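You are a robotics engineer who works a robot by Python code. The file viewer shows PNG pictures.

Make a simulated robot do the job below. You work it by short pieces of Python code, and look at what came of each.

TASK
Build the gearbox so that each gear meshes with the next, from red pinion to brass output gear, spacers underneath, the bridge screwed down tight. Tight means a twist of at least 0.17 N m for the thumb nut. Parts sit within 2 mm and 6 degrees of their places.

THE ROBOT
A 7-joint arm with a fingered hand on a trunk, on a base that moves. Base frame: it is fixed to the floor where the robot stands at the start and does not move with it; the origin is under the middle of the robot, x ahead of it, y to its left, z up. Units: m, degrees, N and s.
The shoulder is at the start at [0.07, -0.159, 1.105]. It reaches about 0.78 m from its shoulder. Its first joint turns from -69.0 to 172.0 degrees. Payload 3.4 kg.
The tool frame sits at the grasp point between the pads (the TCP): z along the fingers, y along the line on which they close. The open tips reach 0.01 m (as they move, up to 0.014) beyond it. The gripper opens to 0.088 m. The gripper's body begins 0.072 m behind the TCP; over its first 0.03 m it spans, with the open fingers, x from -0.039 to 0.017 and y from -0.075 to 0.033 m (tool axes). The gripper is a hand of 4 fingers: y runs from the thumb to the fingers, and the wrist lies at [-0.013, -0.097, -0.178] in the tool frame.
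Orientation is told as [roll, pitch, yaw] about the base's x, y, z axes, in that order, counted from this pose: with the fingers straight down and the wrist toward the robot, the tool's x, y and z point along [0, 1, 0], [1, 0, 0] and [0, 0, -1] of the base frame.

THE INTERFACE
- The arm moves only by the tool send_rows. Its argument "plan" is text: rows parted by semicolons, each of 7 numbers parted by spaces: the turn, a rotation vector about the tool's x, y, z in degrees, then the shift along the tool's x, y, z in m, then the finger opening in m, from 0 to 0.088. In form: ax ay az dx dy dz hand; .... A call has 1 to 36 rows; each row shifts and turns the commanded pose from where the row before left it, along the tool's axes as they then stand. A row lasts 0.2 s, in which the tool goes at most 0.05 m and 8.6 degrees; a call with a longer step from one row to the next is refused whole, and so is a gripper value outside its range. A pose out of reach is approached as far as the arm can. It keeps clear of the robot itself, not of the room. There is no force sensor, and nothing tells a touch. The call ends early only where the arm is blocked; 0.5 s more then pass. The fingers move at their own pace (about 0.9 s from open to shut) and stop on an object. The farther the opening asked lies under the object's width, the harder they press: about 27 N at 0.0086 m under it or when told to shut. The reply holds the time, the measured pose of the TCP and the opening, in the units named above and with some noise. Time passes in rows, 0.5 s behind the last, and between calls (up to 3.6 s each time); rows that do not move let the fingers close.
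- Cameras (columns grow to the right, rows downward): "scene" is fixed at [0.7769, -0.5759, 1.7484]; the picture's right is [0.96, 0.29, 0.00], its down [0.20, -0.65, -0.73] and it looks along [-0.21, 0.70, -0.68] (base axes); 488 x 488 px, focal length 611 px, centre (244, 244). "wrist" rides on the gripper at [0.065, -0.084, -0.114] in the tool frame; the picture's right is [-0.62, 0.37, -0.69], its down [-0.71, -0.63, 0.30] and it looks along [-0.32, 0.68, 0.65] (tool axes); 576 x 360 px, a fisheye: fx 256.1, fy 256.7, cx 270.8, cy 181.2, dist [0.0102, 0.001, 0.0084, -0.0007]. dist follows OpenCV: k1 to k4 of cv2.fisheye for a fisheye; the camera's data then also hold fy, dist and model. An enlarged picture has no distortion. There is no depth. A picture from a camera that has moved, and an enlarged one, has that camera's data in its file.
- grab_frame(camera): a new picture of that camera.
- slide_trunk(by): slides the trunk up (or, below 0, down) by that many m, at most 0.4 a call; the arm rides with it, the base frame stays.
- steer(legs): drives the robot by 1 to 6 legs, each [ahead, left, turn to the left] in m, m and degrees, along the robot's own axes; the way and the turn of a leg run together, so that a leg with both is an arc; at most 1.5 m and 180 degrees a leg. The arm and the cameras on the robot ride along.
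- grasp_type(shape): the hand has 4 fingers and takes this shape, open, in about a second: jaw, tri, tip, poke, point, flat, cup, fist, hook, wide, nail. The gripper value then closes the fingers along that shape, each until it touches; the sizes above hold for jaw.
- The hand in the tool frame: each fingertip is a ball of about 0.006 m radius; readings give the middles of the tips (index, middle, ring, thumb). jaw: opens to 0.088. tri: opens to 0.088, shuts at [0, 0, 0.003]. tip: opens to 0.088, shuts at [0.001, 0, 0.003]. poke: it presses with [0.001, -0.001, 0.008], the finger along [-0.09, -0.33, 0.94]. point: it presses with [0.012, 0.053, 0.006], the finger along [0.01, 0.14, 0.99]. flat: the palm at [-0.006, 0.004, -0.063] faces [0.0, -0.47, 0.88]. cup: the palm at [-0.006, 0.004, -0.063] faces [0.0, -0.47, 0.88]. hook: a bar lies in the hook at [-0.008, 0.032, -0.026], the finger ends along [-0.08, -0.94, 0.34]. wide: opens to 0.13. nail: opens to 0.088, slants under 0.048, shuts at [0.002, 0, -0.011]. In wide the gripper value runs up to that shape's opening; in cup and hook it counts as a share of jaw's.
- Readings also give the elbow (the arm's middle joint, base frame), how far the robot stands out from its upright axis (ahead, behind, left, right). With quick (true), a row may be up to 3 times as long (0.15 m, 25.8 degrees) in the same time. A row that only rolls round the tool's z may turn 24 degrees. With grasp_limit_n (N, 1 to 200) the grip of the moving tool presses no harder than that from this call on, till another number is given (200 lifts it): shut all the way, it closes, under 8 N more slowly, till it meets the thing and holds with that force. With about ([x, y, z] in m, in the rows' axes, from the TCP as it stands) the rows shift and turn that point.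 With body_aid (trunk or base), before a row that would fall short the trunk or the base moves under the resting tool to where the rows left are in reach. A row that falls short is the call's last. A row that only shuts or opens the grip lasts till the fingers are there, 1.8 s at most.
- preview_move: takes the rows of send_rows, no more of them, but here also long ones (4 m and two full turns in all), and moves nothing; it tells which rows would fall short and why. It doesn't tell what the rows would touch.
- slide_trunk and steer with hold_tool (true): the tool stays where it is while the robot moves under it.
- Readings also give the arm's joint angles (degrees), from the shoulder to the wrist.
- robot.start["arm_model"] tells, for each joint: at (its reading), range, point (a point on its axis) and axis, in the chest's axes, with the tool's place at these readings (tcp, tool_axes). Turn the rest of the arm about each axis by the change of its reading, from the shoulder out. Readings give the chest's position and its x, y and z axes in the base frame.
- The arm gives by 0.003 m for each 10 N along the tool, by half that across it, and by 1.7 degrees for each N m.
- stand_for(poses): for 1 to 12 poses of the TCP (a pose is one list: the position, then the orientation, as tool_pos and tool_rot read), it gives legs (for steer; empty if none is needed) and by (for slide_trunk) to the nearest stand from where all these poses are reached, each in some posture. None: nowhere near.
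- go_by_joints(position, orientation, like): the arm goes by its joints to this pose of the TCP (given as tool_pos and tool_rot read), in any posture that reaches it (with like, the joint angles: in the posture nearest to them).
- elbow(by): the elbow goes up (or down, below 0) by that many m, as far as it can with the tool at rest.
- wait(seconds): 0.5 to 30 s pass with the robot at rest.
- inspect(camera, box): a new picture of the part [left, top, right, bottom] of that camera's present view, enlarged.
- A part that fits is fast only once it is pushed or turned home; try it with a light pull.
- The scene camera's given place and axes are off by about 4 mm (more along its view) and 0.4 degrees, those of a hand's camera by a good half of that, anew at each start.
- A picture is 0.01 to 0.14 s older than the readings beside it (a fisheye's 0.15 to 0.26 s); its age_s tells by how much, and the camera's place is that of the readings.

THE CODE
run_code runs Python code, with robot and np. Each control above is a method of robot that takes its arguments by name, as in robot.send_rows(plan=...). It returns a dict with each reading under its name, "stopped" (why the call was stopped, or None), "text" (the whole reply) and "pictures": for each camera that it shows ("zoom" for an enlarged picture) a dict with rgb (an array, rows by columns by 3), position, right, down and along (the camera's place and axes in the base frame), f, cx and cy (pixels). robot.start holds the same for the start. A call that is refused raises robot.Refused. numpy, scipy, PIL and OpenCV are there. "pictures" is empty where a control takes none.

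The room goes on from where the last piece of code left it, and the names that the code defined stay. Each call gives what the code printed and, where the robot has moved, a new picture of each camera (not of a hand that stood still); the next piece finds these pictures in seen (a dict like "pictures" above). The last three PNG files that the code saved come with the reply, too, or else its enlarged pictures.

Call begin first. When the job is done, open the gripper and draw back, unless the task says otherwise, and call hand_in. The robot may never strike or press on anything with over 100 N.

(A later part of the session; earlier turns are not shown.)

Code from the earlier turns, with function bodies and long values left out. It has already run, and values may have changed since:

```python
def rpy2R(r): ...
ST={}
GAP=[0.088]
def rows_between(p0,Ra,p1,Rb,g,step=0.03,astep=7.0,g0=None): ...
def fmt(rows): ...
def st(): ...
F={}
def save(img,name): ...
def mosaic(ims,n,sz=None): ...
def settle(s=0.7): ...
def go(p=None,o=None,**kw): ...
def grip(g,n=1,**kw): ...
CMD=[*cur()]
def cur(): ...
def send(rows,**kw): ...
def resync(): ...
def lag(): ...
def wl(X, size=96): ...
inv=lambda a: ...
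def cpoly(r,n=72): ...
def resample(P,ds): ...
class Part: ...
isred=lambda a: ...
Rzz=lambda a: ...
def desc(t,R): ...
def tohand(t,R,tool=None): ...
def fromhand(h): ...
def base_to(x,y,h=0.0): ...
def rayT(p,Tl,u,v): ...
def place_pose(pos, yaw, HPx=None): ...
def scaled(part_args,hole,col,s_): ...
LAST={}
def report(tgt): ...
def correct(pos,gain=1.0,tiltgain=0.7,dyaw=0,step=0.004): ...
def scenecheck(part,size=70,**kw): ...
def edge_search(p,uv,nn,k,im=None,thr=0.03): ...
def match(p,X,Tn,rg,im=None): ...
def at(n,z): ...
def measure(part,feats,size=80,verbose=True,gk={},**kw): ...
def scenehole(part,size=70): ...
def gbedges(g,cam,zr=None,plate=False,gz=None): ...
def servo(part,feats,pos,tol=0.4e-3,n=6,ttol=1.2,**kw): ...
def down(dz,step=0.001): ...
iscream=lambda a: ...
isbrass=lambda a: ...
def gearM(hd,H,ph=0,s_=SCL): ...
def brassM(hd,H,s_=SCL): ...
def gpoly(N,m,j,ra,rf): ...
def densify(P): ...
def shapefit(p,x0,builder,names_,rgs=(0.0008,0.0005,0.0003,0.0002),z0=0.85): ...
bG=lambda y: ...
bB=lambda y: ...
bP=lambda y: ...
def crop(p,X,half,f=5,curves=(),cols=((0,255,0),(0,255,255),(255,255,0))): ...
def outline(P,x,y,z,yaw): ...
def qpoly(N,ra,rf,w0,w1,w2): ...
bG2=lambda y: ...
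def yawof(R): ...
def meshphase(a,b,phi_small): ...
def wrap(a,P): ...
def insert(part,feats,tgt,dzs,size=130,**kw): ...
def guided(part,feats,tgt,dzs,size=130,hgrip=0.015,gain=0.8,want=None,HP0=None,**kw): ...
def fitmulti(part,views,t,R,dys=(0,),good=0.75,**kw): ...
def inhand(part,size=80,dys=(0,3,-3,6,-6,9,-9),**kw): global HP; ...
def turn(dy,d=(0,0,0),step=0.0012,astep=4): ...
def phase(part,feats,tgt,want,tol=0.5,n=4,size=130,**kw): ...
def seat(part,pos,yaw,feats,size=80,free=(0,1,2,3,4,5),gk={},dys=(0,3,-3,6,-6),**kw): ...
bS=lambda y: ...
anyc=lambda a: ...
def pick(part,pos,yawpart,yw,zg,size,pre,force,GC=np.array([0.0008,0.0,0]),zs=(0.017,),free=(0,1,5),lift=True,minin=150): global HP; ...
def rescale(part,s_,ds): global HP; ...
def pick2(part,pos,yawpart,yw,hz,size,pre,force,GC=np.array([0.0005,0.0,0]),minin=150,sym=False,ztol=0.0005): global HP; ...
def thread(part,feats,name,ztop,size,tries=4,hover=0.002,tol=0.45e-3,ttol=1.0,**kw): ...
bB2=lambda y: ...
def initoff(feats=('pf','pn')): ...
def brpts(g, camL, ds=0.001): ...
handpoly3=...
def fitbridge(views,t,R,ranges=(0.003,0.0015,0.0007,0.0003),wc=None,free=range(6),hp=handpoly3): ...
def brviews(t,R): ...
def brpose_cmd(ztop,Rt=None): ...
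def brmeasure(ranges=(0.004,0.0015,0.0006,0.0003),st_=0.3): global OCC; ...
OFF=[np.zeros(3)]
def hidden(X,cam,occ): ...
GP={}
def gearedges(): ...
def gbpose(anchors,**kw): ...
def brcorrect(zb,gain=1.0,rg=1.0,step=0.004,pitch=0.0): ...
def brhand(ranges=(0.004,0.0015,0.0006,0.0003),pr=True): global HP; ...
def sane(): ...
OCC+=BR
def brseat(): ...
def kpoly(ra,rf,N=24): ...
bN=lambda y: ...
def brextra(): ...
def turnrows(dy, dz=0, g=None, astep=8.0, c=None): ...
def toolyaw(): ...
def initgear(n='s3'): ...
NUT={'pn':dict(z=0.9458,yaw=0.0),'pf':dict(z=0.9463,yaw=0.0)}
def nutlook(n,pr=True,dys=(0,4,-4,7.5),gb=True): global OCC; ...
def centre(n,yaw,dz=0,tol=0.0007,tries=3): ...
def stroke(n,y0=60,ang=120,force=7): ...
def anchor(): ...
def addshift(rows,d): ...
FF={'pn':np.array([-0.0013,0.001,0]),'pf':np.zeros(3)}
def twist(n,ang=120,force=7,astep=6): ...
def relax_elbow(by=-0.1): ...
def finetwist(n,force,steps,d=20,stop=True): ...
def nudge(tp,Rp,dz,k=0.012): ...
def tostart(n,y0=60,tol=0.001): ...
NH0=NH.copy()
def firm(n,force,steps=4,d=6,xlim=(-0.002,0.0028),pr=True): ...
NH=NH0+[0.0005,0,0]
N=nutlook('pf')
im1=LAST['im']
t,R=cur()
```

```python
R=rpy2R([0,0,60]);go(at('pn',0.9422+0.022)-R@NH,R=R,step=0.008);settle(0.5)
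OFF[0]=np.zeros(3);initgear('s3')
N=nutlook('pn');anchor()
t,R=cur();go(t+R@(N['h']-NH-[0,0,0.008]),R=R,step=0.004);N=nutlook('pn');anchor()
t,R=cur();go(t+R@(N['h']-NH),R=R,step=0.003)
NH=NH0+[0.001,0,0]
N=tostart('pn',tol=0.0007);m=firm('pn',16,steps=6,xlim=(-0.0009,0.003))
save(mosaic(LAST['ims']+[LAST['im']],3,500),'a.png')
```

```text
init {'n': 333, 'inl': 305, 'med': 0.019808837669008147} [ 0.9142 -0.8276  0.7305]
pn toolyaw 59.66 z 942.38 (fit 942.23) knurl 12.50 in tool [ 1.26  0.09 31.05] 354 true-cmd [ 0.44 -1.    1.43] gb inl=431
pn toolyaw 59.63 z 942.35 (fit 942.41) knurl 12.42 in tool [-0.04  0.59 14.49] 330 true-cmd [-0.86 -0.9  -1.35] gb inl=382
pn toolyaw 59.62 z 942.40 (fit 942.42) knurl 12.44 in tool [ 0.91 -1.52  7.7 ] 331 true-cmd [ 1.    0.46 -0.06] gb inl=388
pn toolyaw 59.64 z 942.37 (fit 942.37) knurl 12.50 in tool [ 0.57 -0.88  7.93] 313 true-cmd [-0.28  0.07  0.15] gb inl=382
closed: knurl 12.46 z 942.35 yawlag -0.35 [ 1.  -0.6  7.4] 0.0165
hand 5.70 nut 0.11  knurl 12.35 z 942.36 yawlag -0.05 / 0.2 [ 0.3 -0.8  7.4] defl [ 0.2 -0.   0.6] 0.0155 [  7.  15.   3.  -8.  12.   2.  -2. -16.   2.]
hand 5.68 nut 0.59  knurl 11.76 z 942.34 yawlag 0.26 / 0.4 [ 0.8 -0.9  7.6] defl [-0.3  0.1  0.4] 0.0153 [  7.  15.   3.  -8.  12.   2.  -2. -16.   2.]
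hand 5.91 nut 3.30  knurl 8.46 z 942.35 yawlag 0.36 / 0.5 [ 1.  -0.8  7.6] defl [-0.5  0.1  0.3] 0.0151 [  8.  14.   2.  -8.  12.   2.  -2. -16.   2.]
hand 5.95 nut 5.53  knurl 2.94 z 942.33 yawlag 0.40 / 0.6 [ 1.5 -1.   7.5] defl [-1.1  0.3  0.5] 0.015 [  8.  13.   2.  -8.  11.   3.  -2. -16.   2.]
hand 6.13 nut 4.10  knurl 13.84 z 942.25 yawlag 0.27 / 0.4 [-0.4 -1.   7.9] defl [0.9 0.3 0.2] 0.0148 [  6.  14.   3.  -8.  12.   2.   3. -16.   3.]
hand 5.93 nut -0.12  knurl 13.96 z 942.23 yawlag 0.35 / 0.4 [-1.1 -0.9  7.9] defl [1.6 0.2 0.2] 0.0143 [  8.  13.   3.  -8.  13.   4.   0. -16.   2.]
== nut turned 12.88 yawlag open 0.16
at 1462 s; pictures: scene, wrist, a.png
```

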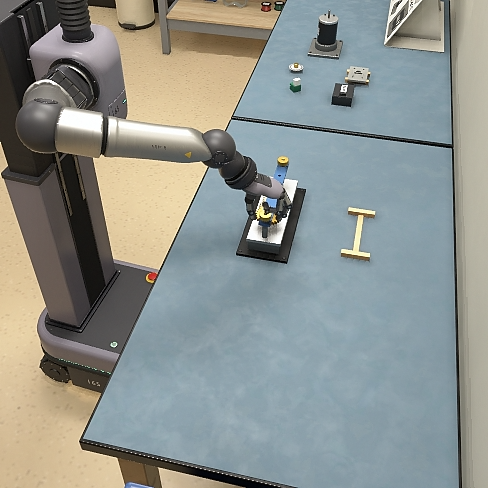

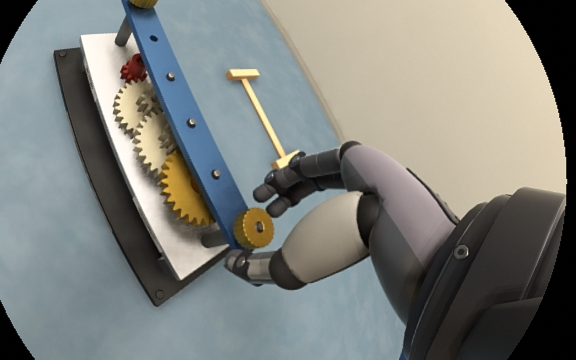

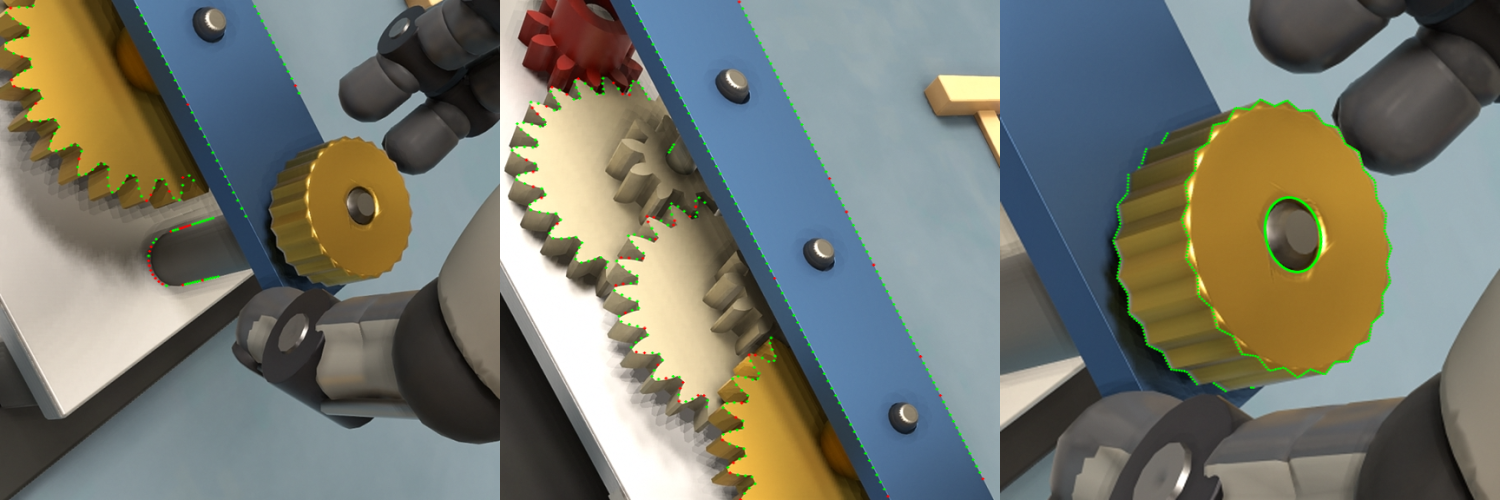

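```python
FF['pn']=np.zeros(3)
for k in range(2):
    N=tostart('pn',tol=0.0007);m=firm('pn',20,steps=5,xlim=(-0.0007,0.003))
save(mosaic(LAST['ims']+[LAST['im']],3,500),'a.png')
```

```text
pn toolyaw 60.12 z 942.33 (fit 942.26) knurl 14.52 in tool [-0.14 -2.4   8.42] 343 true-cmd [0.11 1.63 0.46] gb inl=393
pn toolyaw 60.04 z 942.35 (fit 942.29) knurl 14.46 in tool [ 1.   -0.23  8.57] 324 true-cmd [-0.04 -1.22  0.53] gb inl=392
pn toolyaw 60.05 z 942.34 (fit 942.44) knurl 14.59 in tool [ 0.6  -1.09  7.54] 339 true-cmd [ 0.08  0.7  -0.57] gb inl=388
closed: knurl 14.35 z 942.37 yawlag 0.06 [ 1.  -1.1  7.5] 0.0144
hand 5.86 nut 0.10  knurl 14.24 z 942.34 yawlag 0.20 / 0.3 [ 0.  -1.   7.8] defl [ 0.5 -0.1 -0.2] 0.0141 [  6.  13.   3.  -8.  12.   4.  -0. -16.   1.]
hand 5.91 nut 0.51  knurl 13.73 z 942.32 yawlag 0.29 / 0.5 [-0.  -1.2  7.7] defl [ 0.5  0.2 -0.2] 0.0137 [  8.  13.   3.  -7.  13.   4.  -1. -16.   2.]
hand 6.06 nut 0.15  knurl 13.58 z 942.34 yawlag 0.23 / 0.4 [ 2.2 -1.4  7.7] defl [-1.7  0.4 -0.1] 0.0141 [  6.  14.   3.  -8.  10.   3.  -0. -16.   2.]
hand 5.93 nut 3.07  knurl 10.50 z 942.30 yawlag 0.30 / 0.5 [ 2.1 -1.4  7.7] defl [-1.6  0.5 -0.1] 0.0142 [  6.  14.   3.  -8.  10.   3.  -1. -16.   2.]
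hand 5.84 nut 2.90  knurl 7.60 z 942.26 yawlag 0.46 / 0.7 [ 1.9 -1.4  7.6] defl [-1.5  0.5  0. ] 0.0134 [  6.  14.   3.  -8.  10.   3.  -3. -16.   1.]
== nut turned 6.57 yawlag open 0.12
pn toolyaw 60.06 z 942.33 (fit 942.37) knurl 8.33 in tool [ 1.46 -0.84  7.03] 332 true-cmd [ 0.67 -0.65 -0.53] gb inl=375
pn toolyaw 60.06 z 942.32 (fit 942.27) knurl 8.32 in tool [ 1.08 -0.22  8.34] 318 true-cmd [-0.22 -0.42  0.84] gb inl=400
closed: knurl 8.17 z 942.38 yawlag -0.01 [ 1.8 -1.   8.2] 0.012
hand 5.78 nut 0.35  knurl 7.81 z 942.33 yawlag 0.20 / 0.4 [ 1.3 -1.2  8.4] defl [-0.2  1.  -0.1] 0.0117 [  8.  12.   4.  -7.  11.   2.  -2. -16.   2.]
hand 6.23 nut -0.33  knurl 8.15 z 942.34 yawlag -0.03 / 0.0 [ 3.3 -1.6  8.2] defl [-2.2  1.3  0.1] 0.0107 [ 11.  13.   4.  -7.   8.   3.   1. -17.   3.]
== nut turned 0.07 yawlag open -0.05
at 1490 s; pictures: scene, wrist, a.png
```

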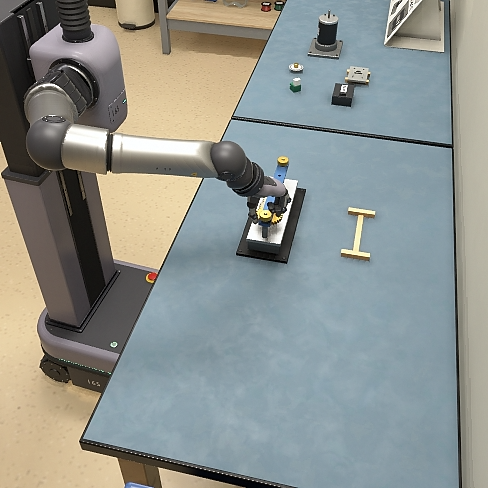

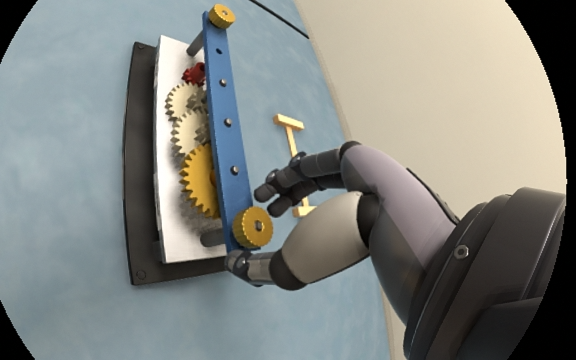

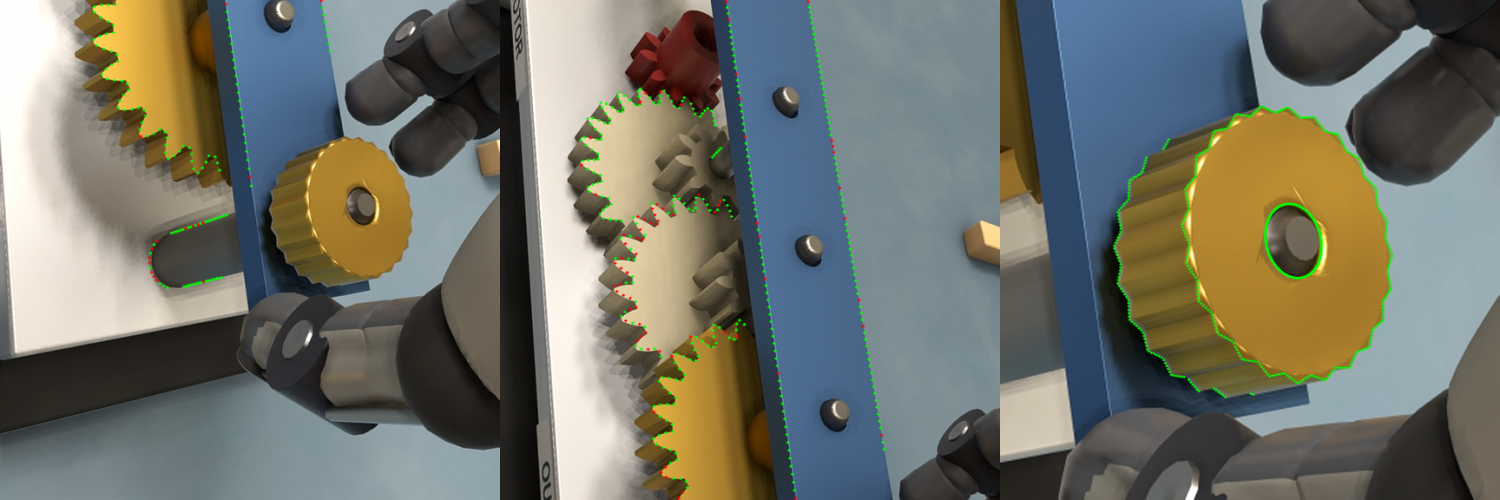

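```python
NH=NH0+[0.0007,0,-0.0002]
N=tostart('pn',tol=0.0005);m=firm('pn',20,steps=6,xlim=(-0.0007,0.003))
save(mosaic(LAST['ims']+[LAST['im']],3,500),'a.png')
```

```text
pn toolyaw 59.88 z 942.35 (fit 942.37) knurl 8.31 in tool [ 1.33 -0.91  7.28] 333 true-cmd [ 0.58  0.55 -1.03] gb inl=372
pn toolyaw 59.82 z 942.32 (fit 942.21) knurl 8.35 in tool [ 1.03 -0.38  7.42] 324 true-cmd [ 0.   -0.4  -0.08] gb inl=393
pn toolyaw 59.81 z 942.34 (fit 942.12) knurl 8.24 in tool [ 0.   -0.45  8.63] 325 true-cmd [-0.64  0.3   1.13] gb inl=386
closed: knurl 8.24 z 942.35 yawlag -0.21 [-0.2 -0.4  7.8] 0.0151
hand 5.87 nut 0.22  knurl 8.02 z 942.34 yawlag -0.08 / 0.0 [-0.8 -0.5  7.6] defl [ 1.1 -0.   0.4] 0.0146 [  6.  13.   3.  -9.  12.   2.  -2. -16.   2.]
== nut turned -0.01 yawlag open -0.15
at 1500 s; pictures: scene, wrist, a.png
```

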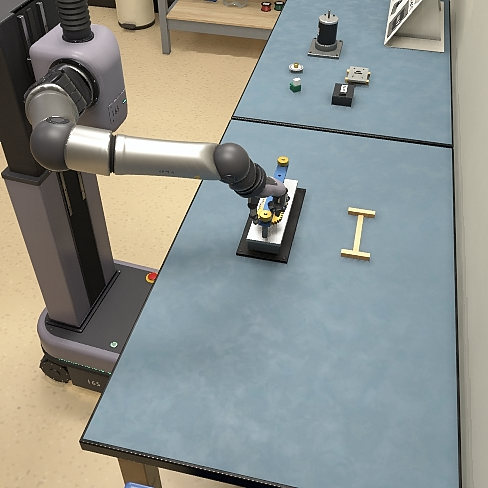

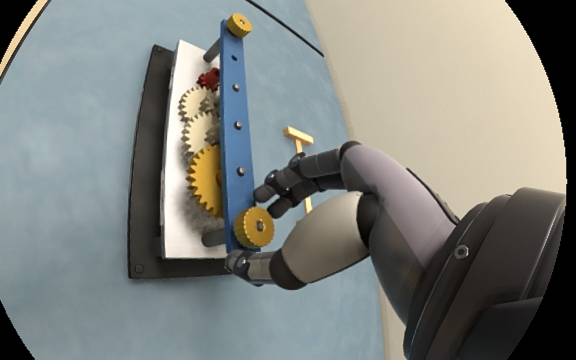

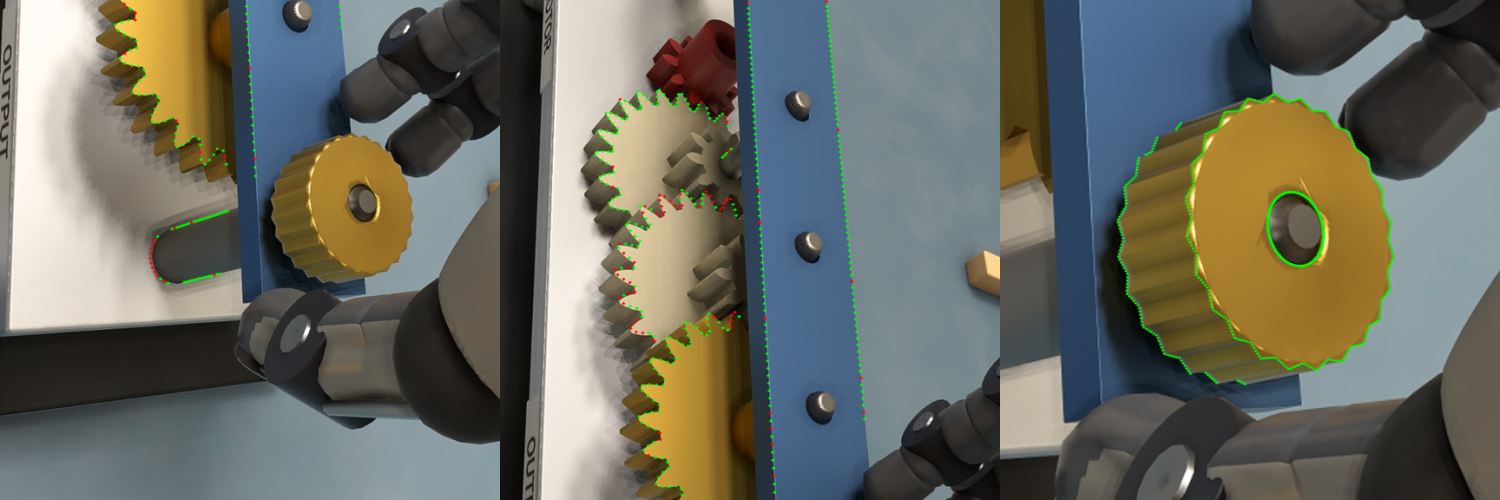

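```python
def tocentre(n,y0=60):
    t,R=cur();dy=y0-toolyaw()
    if abs(dy)>1: send(turnrows(dy,c=t+R@NH,astep=8.4))
    for i in range(6):
        N=nutlook(n);anchor();e=N['h']-NH
        if abs(e[0])<0.00035 and abs(e[1])<0.0008 and abs(e[2])<0.0007: break
        t,R=cur();go(t+R@e*0.6,R=R,step=0.002)
    return N
N=tocentre('pn');m=firm('pn',20,steps=6,xlim=(-0.0011,0.003))
save(mosaic(LAST['ims']+[LAST['im']],3,500),'a.png')
```

```text
pn toolyaw 60.03 z 942.37 (fit 942.62) knurl 8.27 in tool [-0.51 -0.89  7.76] 330 true-cmd [-0.51  0.7  -0.22] gb inl=393
pn toolyaw 60.02 z 942.33 (fit 942.59) knurl 8.26 in tool [-0.43 -0.84  7.84] 324 true-cmd [-0.4   0.36  0.14] gb inl=375
pn toolyaw 60.03 z 942.37 (fit 942.55) knurl 8.34 in tool [ 0.65 -0.37  7.85] 319 true-cmd [ 0.29 -0.54  0.19] gb inl=396
closed: knurl 8.25 z 942.31 yawlag 0.05 [ 1.  -0.5  7.9] 0.0148
hand 6.04 nut 0.18  knurl 8.07 z 942.32 yawlag 0.01 / -0.0 [ 0.5 -0.2  7.6] defl [ 0.2 -0.2  0.3] 0.0143 [  9.  13.   3.  -7.  13.   3.  -1. -16.   2.]
hand 5.85 nut 0.18  knurl 7.88 z 942.27 yawlag 0.16 / 0.3 [ 0.4 -0.6  7.8] defl [0.2 0.2 0.2] 0.0131 [  9.  13.   3.  -7.  13.   3.  -1. -16.   2.]
hand 6.01 nut 0.61  knurl 7.27 z 942.28 yawlag 0.15 / 0.4 [ 0.6 -0.8  7.8] defl [0.1 0.3 0.2] 0.014 [  7.  13.   4.  -6.  12.   3.  -1. -16.   2.]
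hand 5.81 nut 10.24  knurl 12.03 z 942.25 yawlag 0.34 / 0.6 [-0.4 -1.   7.8] defl [1.2 0.5 0.1] 0.0139 [  7.  13.   4.  -8.  13.   2.  -0. -17.   2.]
hand 6.04 nut 0.10  knurl 11.93 z 942.23 yawlag 0.30 / 0.4 [-0.1 -0.9  7.9] defl [0.9 0.4 0.1] 0.0138 [  9.  12.   5.  -8.  13.   3.  -1. -16.   2.]
hand 6.05 nut -0.16  knurl 12.09 z 942.49 yawlag 0.25 / 0.2 [ 0.9 -0.6  9.6] defl [-0.2  0.3 -1.9] 0.0132 [  7.  14.   4.  -7.  10.   3.  -0. -16.   2.]
== nut turned 10.53 yawlag open -0.18
at 1516 s; pictures: scene, wrist, a.png
```

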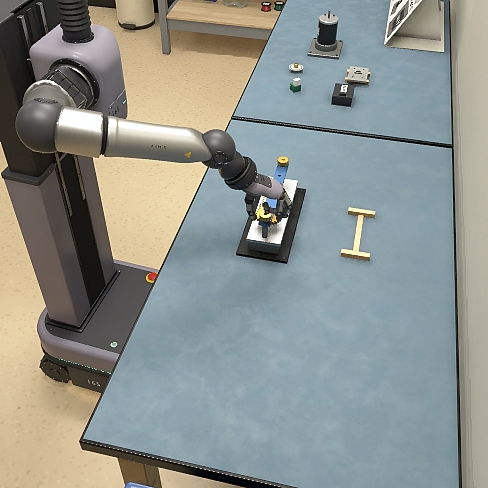

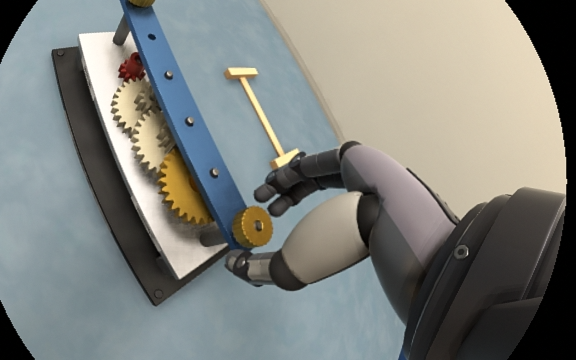

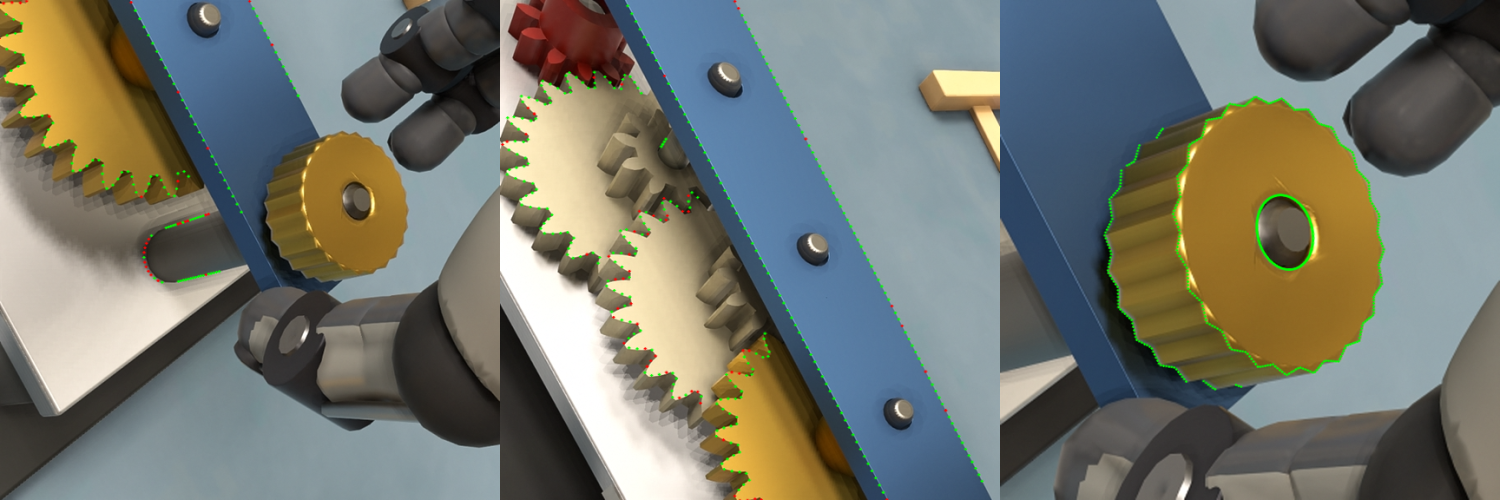

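```python
N=tocentre('pn');m=firm('pn',22,steps=5,xlim=(-0.0008,0.003))
save(mosaic(LAST['ims']+[LAST['im']],3,500),'a.png')
```

```text
pn toolyaw 59.84 z 942.33 (fit 942.25) knurl 12.79 in tool [ 0.56 -0.92  8.27] 348 true-cmd [0.21 0.51 0.38] gb inl=379
closed: knurl 12.81 z 942.28 yawlag -0.26 [ 0.8 -0.6  8.1] 0.0154
hand 5.97 nut 0.22  knurl 12.58 z 942.32 yawlag -0.23 / -0.1 [ 0.5 -0.8  8. ] defl [ 0.  -0.1  0.3] 0.0149 [  8.  13.   3.  -9.  11.   2.  -2. -15.   2.]
hand 5.56 nut 0.37  knurl 12.21 z 942.26 yawlag 0.21 / 0.3 [-0.  -0.6  7.8] defl [ 0.5 -0.3  0.5] 0.015 [  7.  13.   3.  -8.  11.   2.  -3. -14.   2.]
hand 5.77 nut 1.97  knurl 10.25 z 942.29 yawlag 0.44 / 0.3 [-0.2 -0.8  8. ] defl [ 0.7 -0.1  0.3] 0.016 [  3.  13.   3.  -8.  11.   2.   4. -16.   2.]
hand 6.42 nut -0.46  knurl 10.70 z 942.27 yawlag 0.02 / 0.2 [ 1.  -1.1  8. ] defl [-0.6  0.2  0.3] 0.0154 [  6.  14.   4.  -8.  11.   2.   2. -16.   1.]
hand 5.77 nut -0.07  knurl 10.77 z 942.24 yawlag 0.24 / 0.5 [-0.1 -1.2  8.2] defl [0.6 0.3 0.2] 0.0149 [  5.  14.   3.  -7.  13.   4.  -1. -16.   1.]
== nut turned 1.67 yawlag open 0.09
at 1530 s; pictures: scene, wrist, a.png
```

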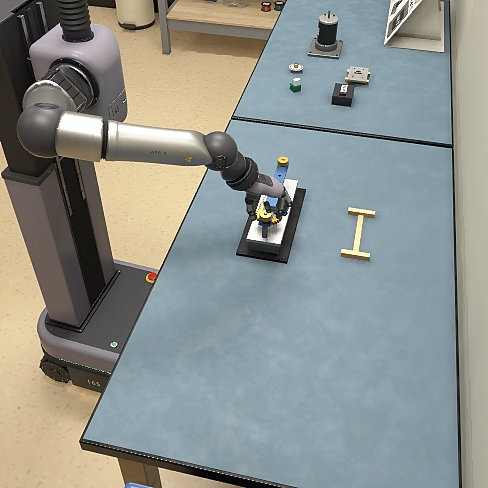

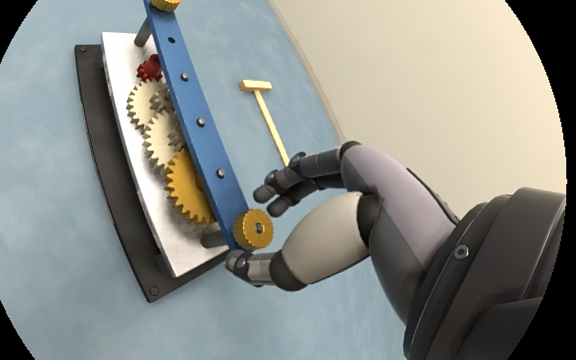

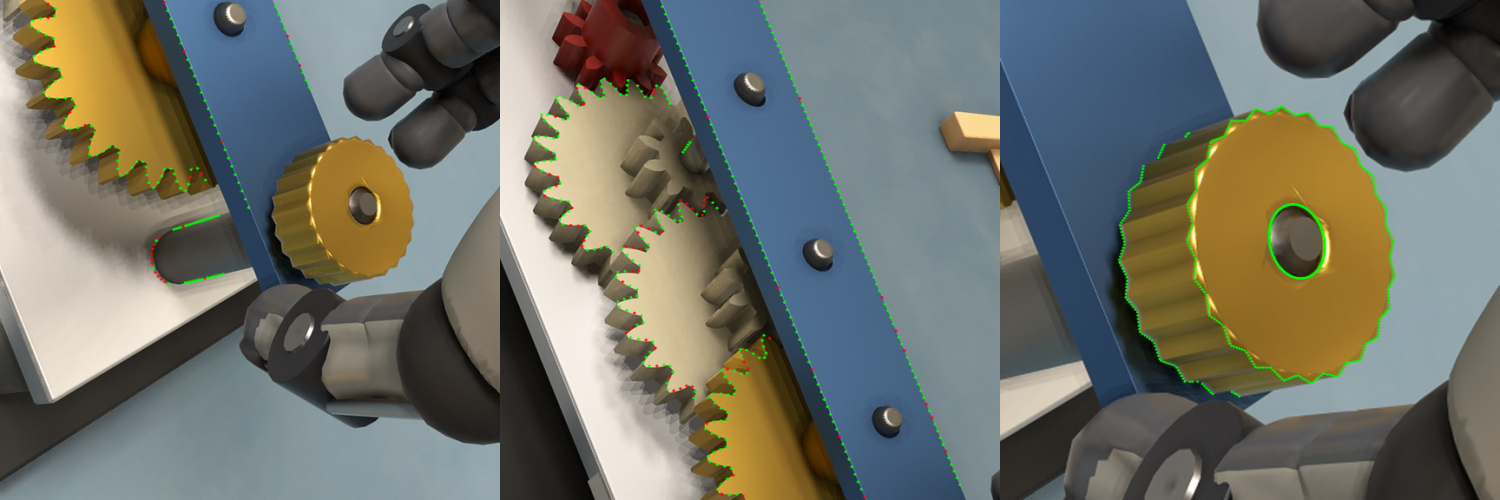

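```python
down(-0.02,0.004);down(-0.025,0.008)
t,R=cur();go([F['pf'][0],F['pf'][1],t[2]],[0,0,60],step=0.02)
R=rpy2R([0,0,60]);go(at('pf',0.9422+0.022)-R@NH,R=R,step=0.008);settle(0.5);st()
OFF[0]=np.zeros(3);initgear('s1')
N=nutlook('pf');anchor()
t,R=cur();go(t+R@(N['h']-NH-[0,0,0.008]),R=R,step=0.004);N=nutlook('pf');anchor()
t,R=cur();go(t+R@(N['h']-NH),R=R,step=0.003)
NH=NH0+[0.0009,0,-0.0002]
N=tocentre('pf');m=firm('pf',22,steps=5,xlim=(-0.0007,0.003))
save(mosaic(LAST['ims']+[LAST['im']],3,500),'a.png')
```

```text
{'time': 1537.1, 'tool_pos': [0.5441, 0.53, 0.9708], 'tool_rot': [-0.3, -0.3, 59.8], 'finger_gap': 0.0366, 'joint angles': [122.2, 36.2, 57.0, 93.7, -52.6, -41.3, -20.3], 'elbow': [0.2842, 0.2526, 1.2027], 'robot x, y, heading': [0.013, 0.559, -0.7], 'chest position': [0.0101, 0.56, 1.0883]}
init {'n': 415, 'inl': 358, 'med': 0.024973462622544133} [-0.5006  2.1066 -0.6868]
pf toolyaw 59.85 z 942.08 (fit 941.82) knurl 10.60 in tool [-1.1  -2.26 29.39] 308 true-cmd [-0.69  2.27 -0.33] gb inl=385
pf toolyaw 59.87 z 942.16 (fit 941.96) knurl 10.78 in tool [ 0.14  0.19 15.63] 335 true-cmd [-0.64 -0.52  0.11] gb inl=342
pf toolyaw 59.84 z 942.13 (fit 941.94) knurl 10.82 in tool [ 1.78 -0.6   6.95] 333 true-cmd [ 1.15 -0.65 -0.66] gb inl=300
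pf toolyaw 59.82 z 942.15 (fit 941.84) knurl 10.84 in tool [ 0.79 -0.78  7.27] 333 true-cmd [-0.2   0.33 -0.06] gb inl=308
closed: knurl 10.79 z 942.11 yawlag -0.27 [ 1.6 -0.9  7.3] 0.0147
hand 5.61 nut 0.12  knurl 10.67 z 942.16 yawlag 0.12 / 0.2 [ 0.8 -1.   7.3] defl [-0.   0.2 -0.1] 0.0148 [  7.  14.   4.  -8.  11.   2.  -2. -17.   2.]
hand 5.97 nut 0.22  knurl 10.45 z 942.14 yawlag 0.15 / 0.1 [ 1.2 -1.1  7.5] defl [-0.4  0.3 -0.2] 0.0135 [  8.  13.   3.  -8.  12.   3.  -3. -16.   3.]
hand 5.60 nut 0.98  knurl 9.48 z 942.17 yawlag 0.55 / 0.6 [ 1.1 -1.3  7.4] defl [-0.4  0.5 -0.2] 0.0136 [  6.  13.   3.  -8.  12.   2.  -2. -16.   2.]
Traceback (most recent call last):
  File "code144", line 9, in <module>
    N=tocentre('pf');m=firm('pf',22,steps=5,xlim=(-0.0007,0.003))
                       ~~~~^^^^^^^^^^^^^^^^^^^^^^^^^^^^^^^^^^^^^^
  File "code137", line 7, in firm
    N=nutlook(n,pr=False);lags.append(N['tyaw']-toolyaw())
  File "code112", line 18, in nutlook
    assert info['inl']>170 and np.linalg.norm(t[:2]-F[n][:2])<0.002,(info,t)
           ^^^^^^^^^^^^^^^^^^^^^^^^^^^^^^^^^^^^^^^^^^^^^^^^^^^^^^^^
AssertionError: ({'n': 83, 'inl': 60, 'med': 0.05533540104283974}, array([0.545 , 0.5291, 0.9395]))
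at 1552 s; pictures: scene, wrist, 3349_zoom.png, 3350_zoom.png, 3351_zoom.png
```

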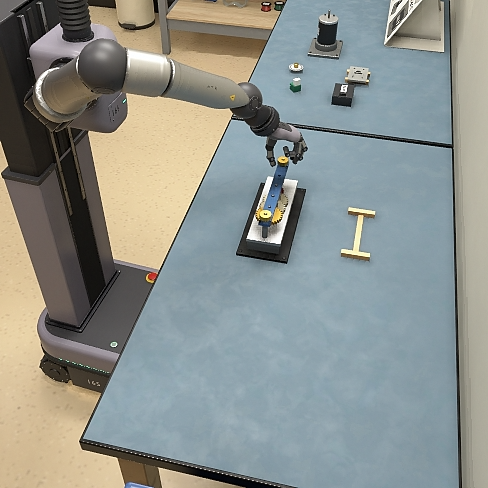

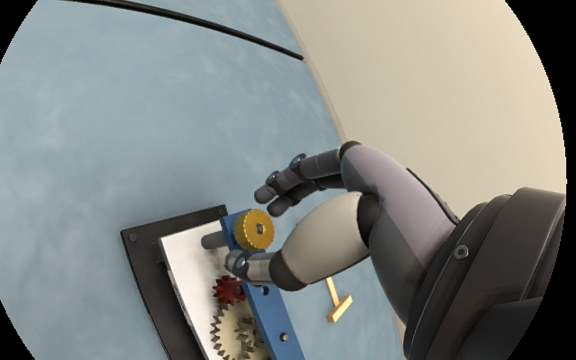

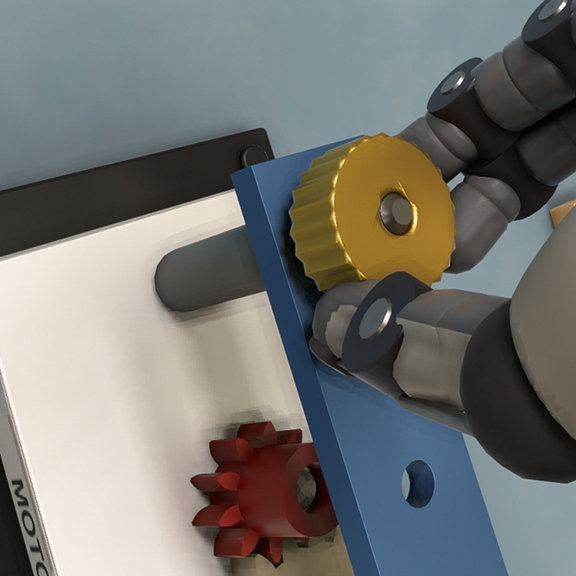

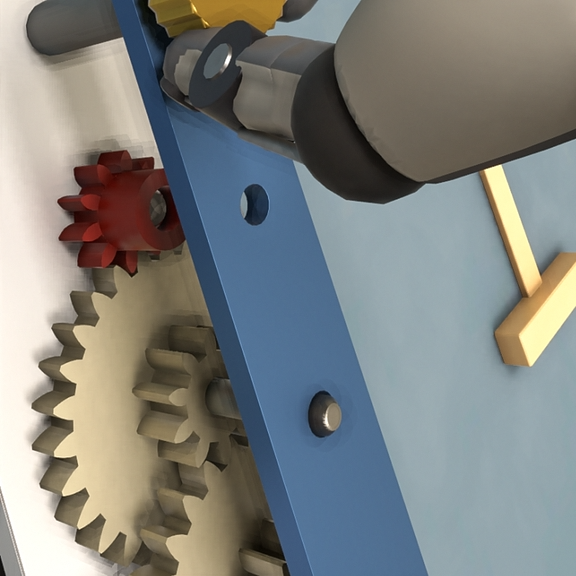

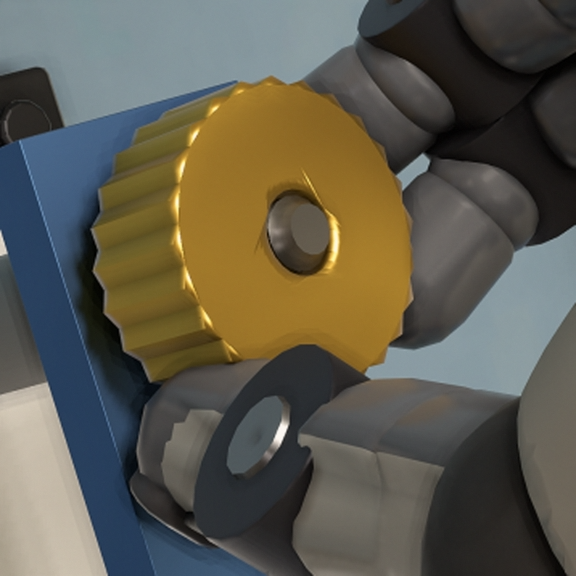

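```python
settle(0.5);print(lag());OFF[0]=np.zeros(3);NUT['pf']['yaw']=9.48
try: N=nutlook('pf');anchor()
except AssertionError as e: print(e)
grip(0.045,2);down(-0.02,0.004);down(-0.03,0.008)
print({k:(v[1]*1000,yawof(v[2])) for k,v in GP.items()})
go([0.575,0.385,1.01],[0,0,45],step=0.02);settle(1.0);st()
p=wl(at('s2',0.915),330);save(p['rgb'],'a.png')
```

```text
(array([1.3, 0.9, 0.4]), array([ 0.1, -0.2,  0.2]))
pf toolyaw 36.22 z 942.17 (fit 941.84) knurl 8.46 in tool [-0.45 -1.97  7.49] 327 true-cmd [0.27 1.59 0.25] gb inl=314
{'s1': (array([547.1121, 449.5218, 889.0402]), np.float64(38.92526217364511)), 's2': (array([549.1867, 412.4409, 900.2045]), np.float64(25.777500067876137)), 's3': (array([551.6686, 375.3724, 910.1438]), np.float64(25.864439747477423))}
{'time': 1559.8, 'tool_pos': [0.5755, 0.3829, 1.0094], 'tool_rot': [0.2, -0.1, 44.8], 'finger_gap': 0.0431, 'joint angles': [128.7, 49.1, 51.5, 85.9, -50.8, -50.3, -24.3], 'elbow': [0.2415, 0.2007, 1.2031], 'robot x, y, heading': [0.013, 0.559, -0.7], 'chest position': [0.0109, 0.5597, 1.0896]}
at 1560 s; pictures: scene, wrist, a.png
```

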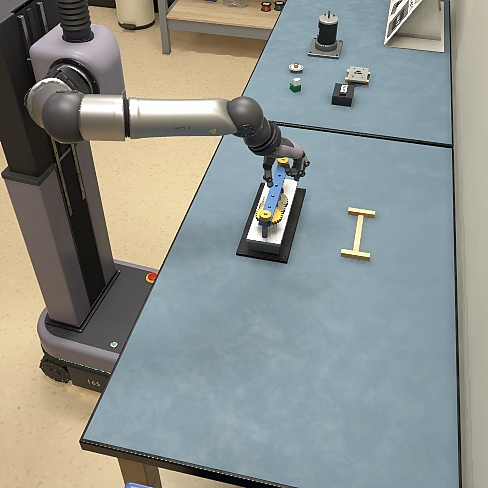

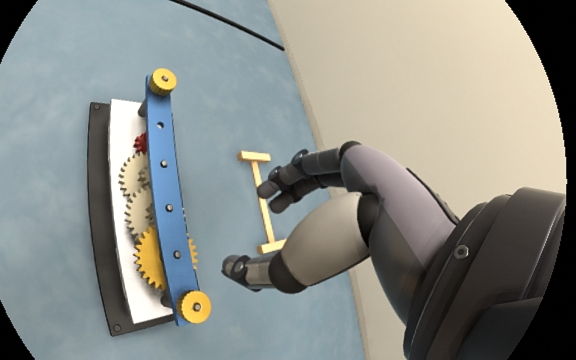

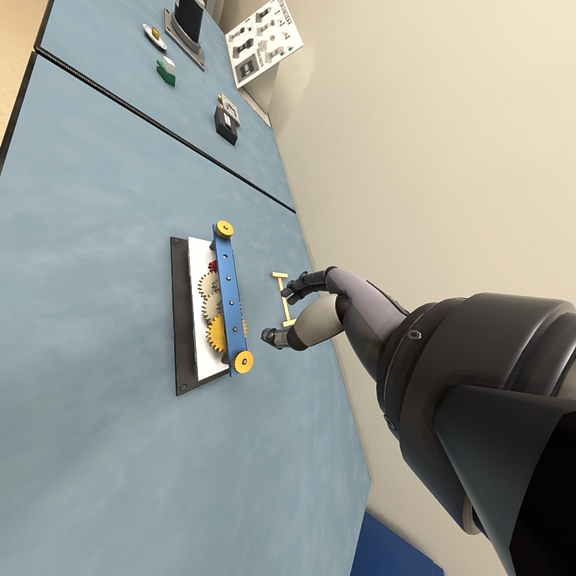

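```python
go([0.535,0.36,0.995],[0,0,40],step=0.015);settle(0.5);OFF[0]=np.zeros(3);initgear('s1')
fe=[at('s1',0.925),at('s3',0.925)];outs=[]
OCC0=list(OCC)
for n in ('s1','s2','s3'):
    M,t0,R0=GP[n];t,R,p,im=seat(M,t0,yawof(R0),fe,size=90,gk=dict(size=130,hp=handpoly3),dys=(0,));outs.append(im)
try: brseat()
except Exception as e: print('brseat',e)
go([0.46,0.34,0.985],[0,0,35],step=0.015);settle(1.0)
p1=wl(at('s1',0.905),75);p2=wl(at('s3',0.905),75);p3=wl(at('s2',0.915),150)
save(mosaic(outs,3,500),'a.png');save(mosaic([p1['rgb'],p2['rgb'],p3['rgb']],3,576),'b.png')
```

```text
init {'n': 414, 'inl': 333, 'med': 0.030130682590162456} [-0.0113 -1.4156  0.3398]
seat [-0.11  0.2  -0.05] t=[547.   449.72 888.99] tilt=[ 0.16 -0.04] yaw=38.9 {'n': 437, 'inl': 370, 'med': 0.024772025670791793} gb n=681 inl=539 d=[-0.26 -1.23  0.4 ] rot=[-0.   -0.02 -0.04] sd=[0.12 0.09 0.13]
seat [-0.21 -0.34  0.22] t=[548.98 412.1  900.42] tilt=[0.1  0.23] yaw=25.7 {'n': 333, 'inl': 306, 'med': 0.017613072577821572} gb n=679 inl=538 d=[-0.26 -1.23  0.39] rot=[ 0.01 -0.04 -0.03] sd=[0.13 0.09 0.13]
seat [-0.37 -0.12  0.64] t=[551.3  375.26 910.78] tilt=[0.16 0.17] yaw=25.7 {'n': 331, 'inl': 320, 'med': 0.017783214562153937} gb n=674 inl=538 d=[-0.25 -1.24  0.41] rot=[ 0.   -0.02 -0.04] sd=[0.12 0.09 0.13]
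gb n=532 inl=444 d=[-0.22 -1.2   0.22] rot=[ 0.03 -0.06 -0.05] sd=[0.13 0.11 0.13]
t=[548.61 430.82 937.28] tilt=[0.16 0.2 ] yaw=3.4 [ 0.3406 -0.0014] {'n': 406, 'inl': 343, 'per': [330, 70]} [np.float64(930.97), np.float64(931.6)]
STOPPED time: 1567.2
tool_pos: [0.493, 0.3489, 0.9973]
tool_rot: [-102.9, -54.3, 106.7]
finger_gap: 0.0434
shape: tri
fingertips: [[0.0073, 0.0281, 0.0037], [-0.0073, 0.0283, 0.0024], [-0.0214, -0.0052, -0.0471], [-0.0008, -0.0282, 0.0019]]
joint angles: [122.9, 62.9, 8.3, 117.9, -88.6, 89.6, -55.9]
elbow: [0.1973, 0.1508, 1.1357]
joints allow a turn about the tool's z of: [170.0, -140.0]
trunk travel left (down, up): [-0.714, 0.126]
robot x, y, heading: [0.0132, 0.5591, -0.6]
stands out: [0.502, 0.252, 0.264, 0.484]
chest position: [0.0123, 0.5584, 1.0877]
chest axes: [[0.9999, -0.0164, 0.0], [0.0164, 0.9999, 0.002], [-0.0001, -0.002, 1.0]]
stopped in row 17: the arm was blocked; the commanded pose is now the measured one
!! stopped in row 17: the arm was blocked; the commanded pose is now the measured one
at 1568 s; pictures: scene, wrist, a.png, b.png
```

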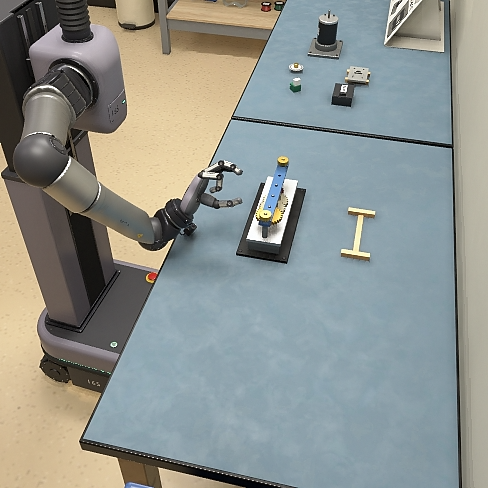

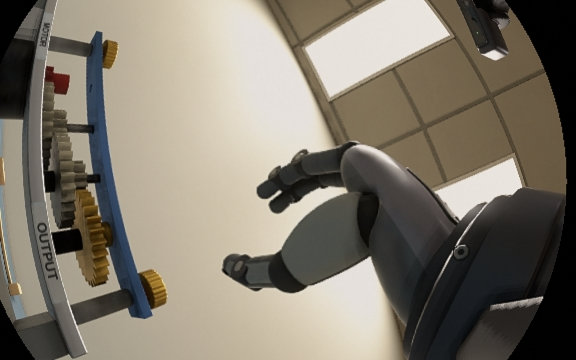

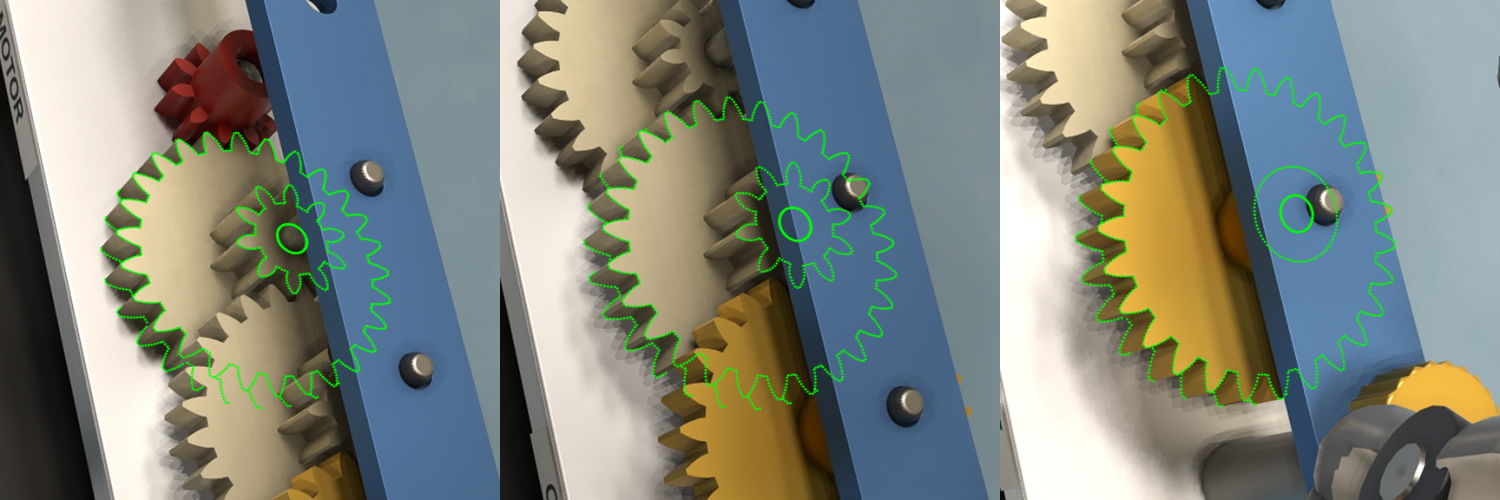

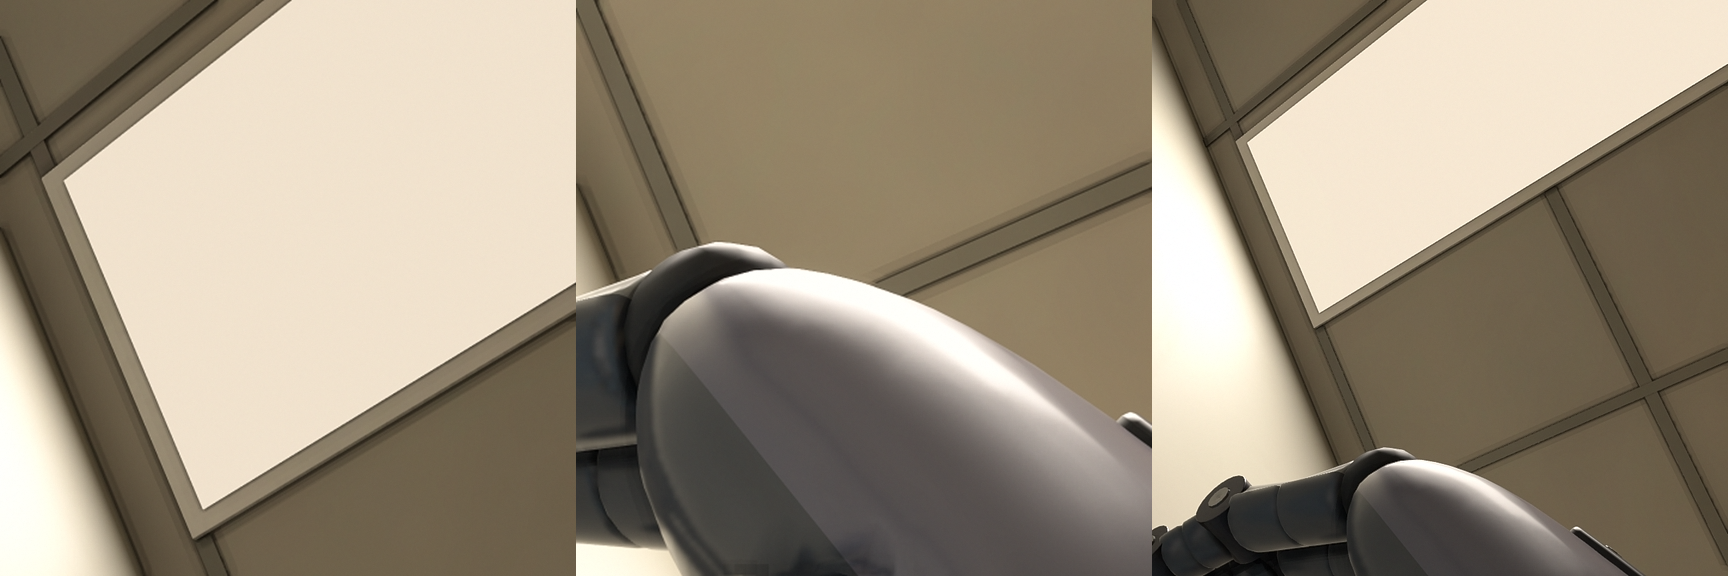

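```python
print(R0)
print(ST)
z=robot.inspect(camera='scene',box=[110,140,310,300]);save(z['pictures']['zoom']['rgb'],'a.png')
```

```text
[[ 0.8998 -0.4362  0.    ]
 [ 0.4362  0.8998  0.    ]
 [ 0.      0.      1.    ]]
{'stopped': None, 'time': 1568.2, 'tool_pos': [0.4924, 0.3477, 0.9981], 'tool_rot': [-104.5, -54.0, 108.0], 'finger_gap': 0.0434, 'shape': 'tri', 'fingertips': [[0.0073, 0.0281, 0.0037], [-0.0073, 0.0283, 0.0024], [-0.0214, -0.0052, -0.0471], [-0.0008, -0.0282, 0.0019]], 'joint angles': [121.9, 62.6, 9.1, 117.3, -88.9, 90.7, -56.2], 'elbow': [0.2014, 0.155, 1.1365], 'trunk travel left (down, up)': [-0.714, 0.126], 'robot x, y, heading': [0.013, 0.559, -0.7], 'stands out': [0.502, 0.252, 0.264, 0.482], 'chest position': [0.0098, 0.5598, 1.0888], 'chest axes': [[0.9999, -0.0168, 0.0005], [0.0168, 0.9999, 0.0014], [-0.0006, -0.0014, 1.0]], 'out of reach, approached as far as the arm can': 'row 1 (row 1: joint 7 at its end (1 is at the shoulder); short by 0.001 m and 7.0 degrees)', "joints allow a turn about the tool's z of": [170.0, -140.0], 'stopped in row 17': 'the arm was blocked; the commanded pose is now the measured one'}
at 1568 s; pictures: a.png
```

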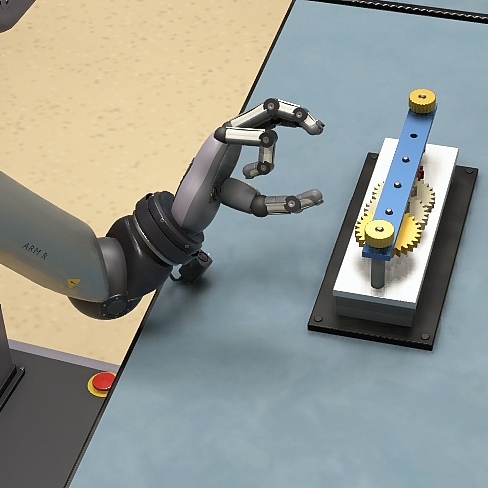

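```python
R0=np.array([[0,1,0],[1,0,0],[0,0,-1.]]);resync();OFF[0]=np.zeros(3)
t,R=cur();print('wrist',t+R@[-0.013,-0.097,-0.178],'cam',t+R@[0.065,-0.084,-0.114],'z axis',R[:,2])
rows=rows_between(t,R,t+[0,0,0.03],R,GAP[0],0.01,7)
print(robot.preview_move(plan=fmt(rows))['text'])
send(rows);settle(0.5);st()
p1=wl(at('s1',0.905),90);p2=wl(at('s3',0.915),90);p3=wl(at('pn',0.935),70);p4=wl(at('pf',0.935),60)
save(mosaic([p1['rgb'],p2['rgb'],p3['rgb'],p4['rgb']],2,576),'b.png')
```

```text
wrist [0.335  0.2638 0.9008] cam [0.3953 0.342  0.8764] z axis [0.9834 0.1065 0.1472]
every row is in reach
fingertips at the last pose, as now bent (base frame): [[0.49, 0.369, 1.046], [0.49, 0.358, 1.054], [0.447, 0.322, 1.026], [0.499, 0.333, 1.004]]
{'time': 1570.5, 'tool_pos': [0.4924, 0.3474, 1.0258], 'tool_rot': [-106.0, -54.0, 109.2], 'finger_gap': 0.0439, 'joint angles': [130.8, 64.8, 5.1, 120.4, -88.7, 87.1, -55.4], 'elbow': [0.182, 0.1475, 1.1488], 'robot x, y, heading': [0.013, 0.559, -0.7], 'chest position': [0.0103, 0.5587, 1.0905]}
at 1570 s; pictures: scene, wrist, b.png
```

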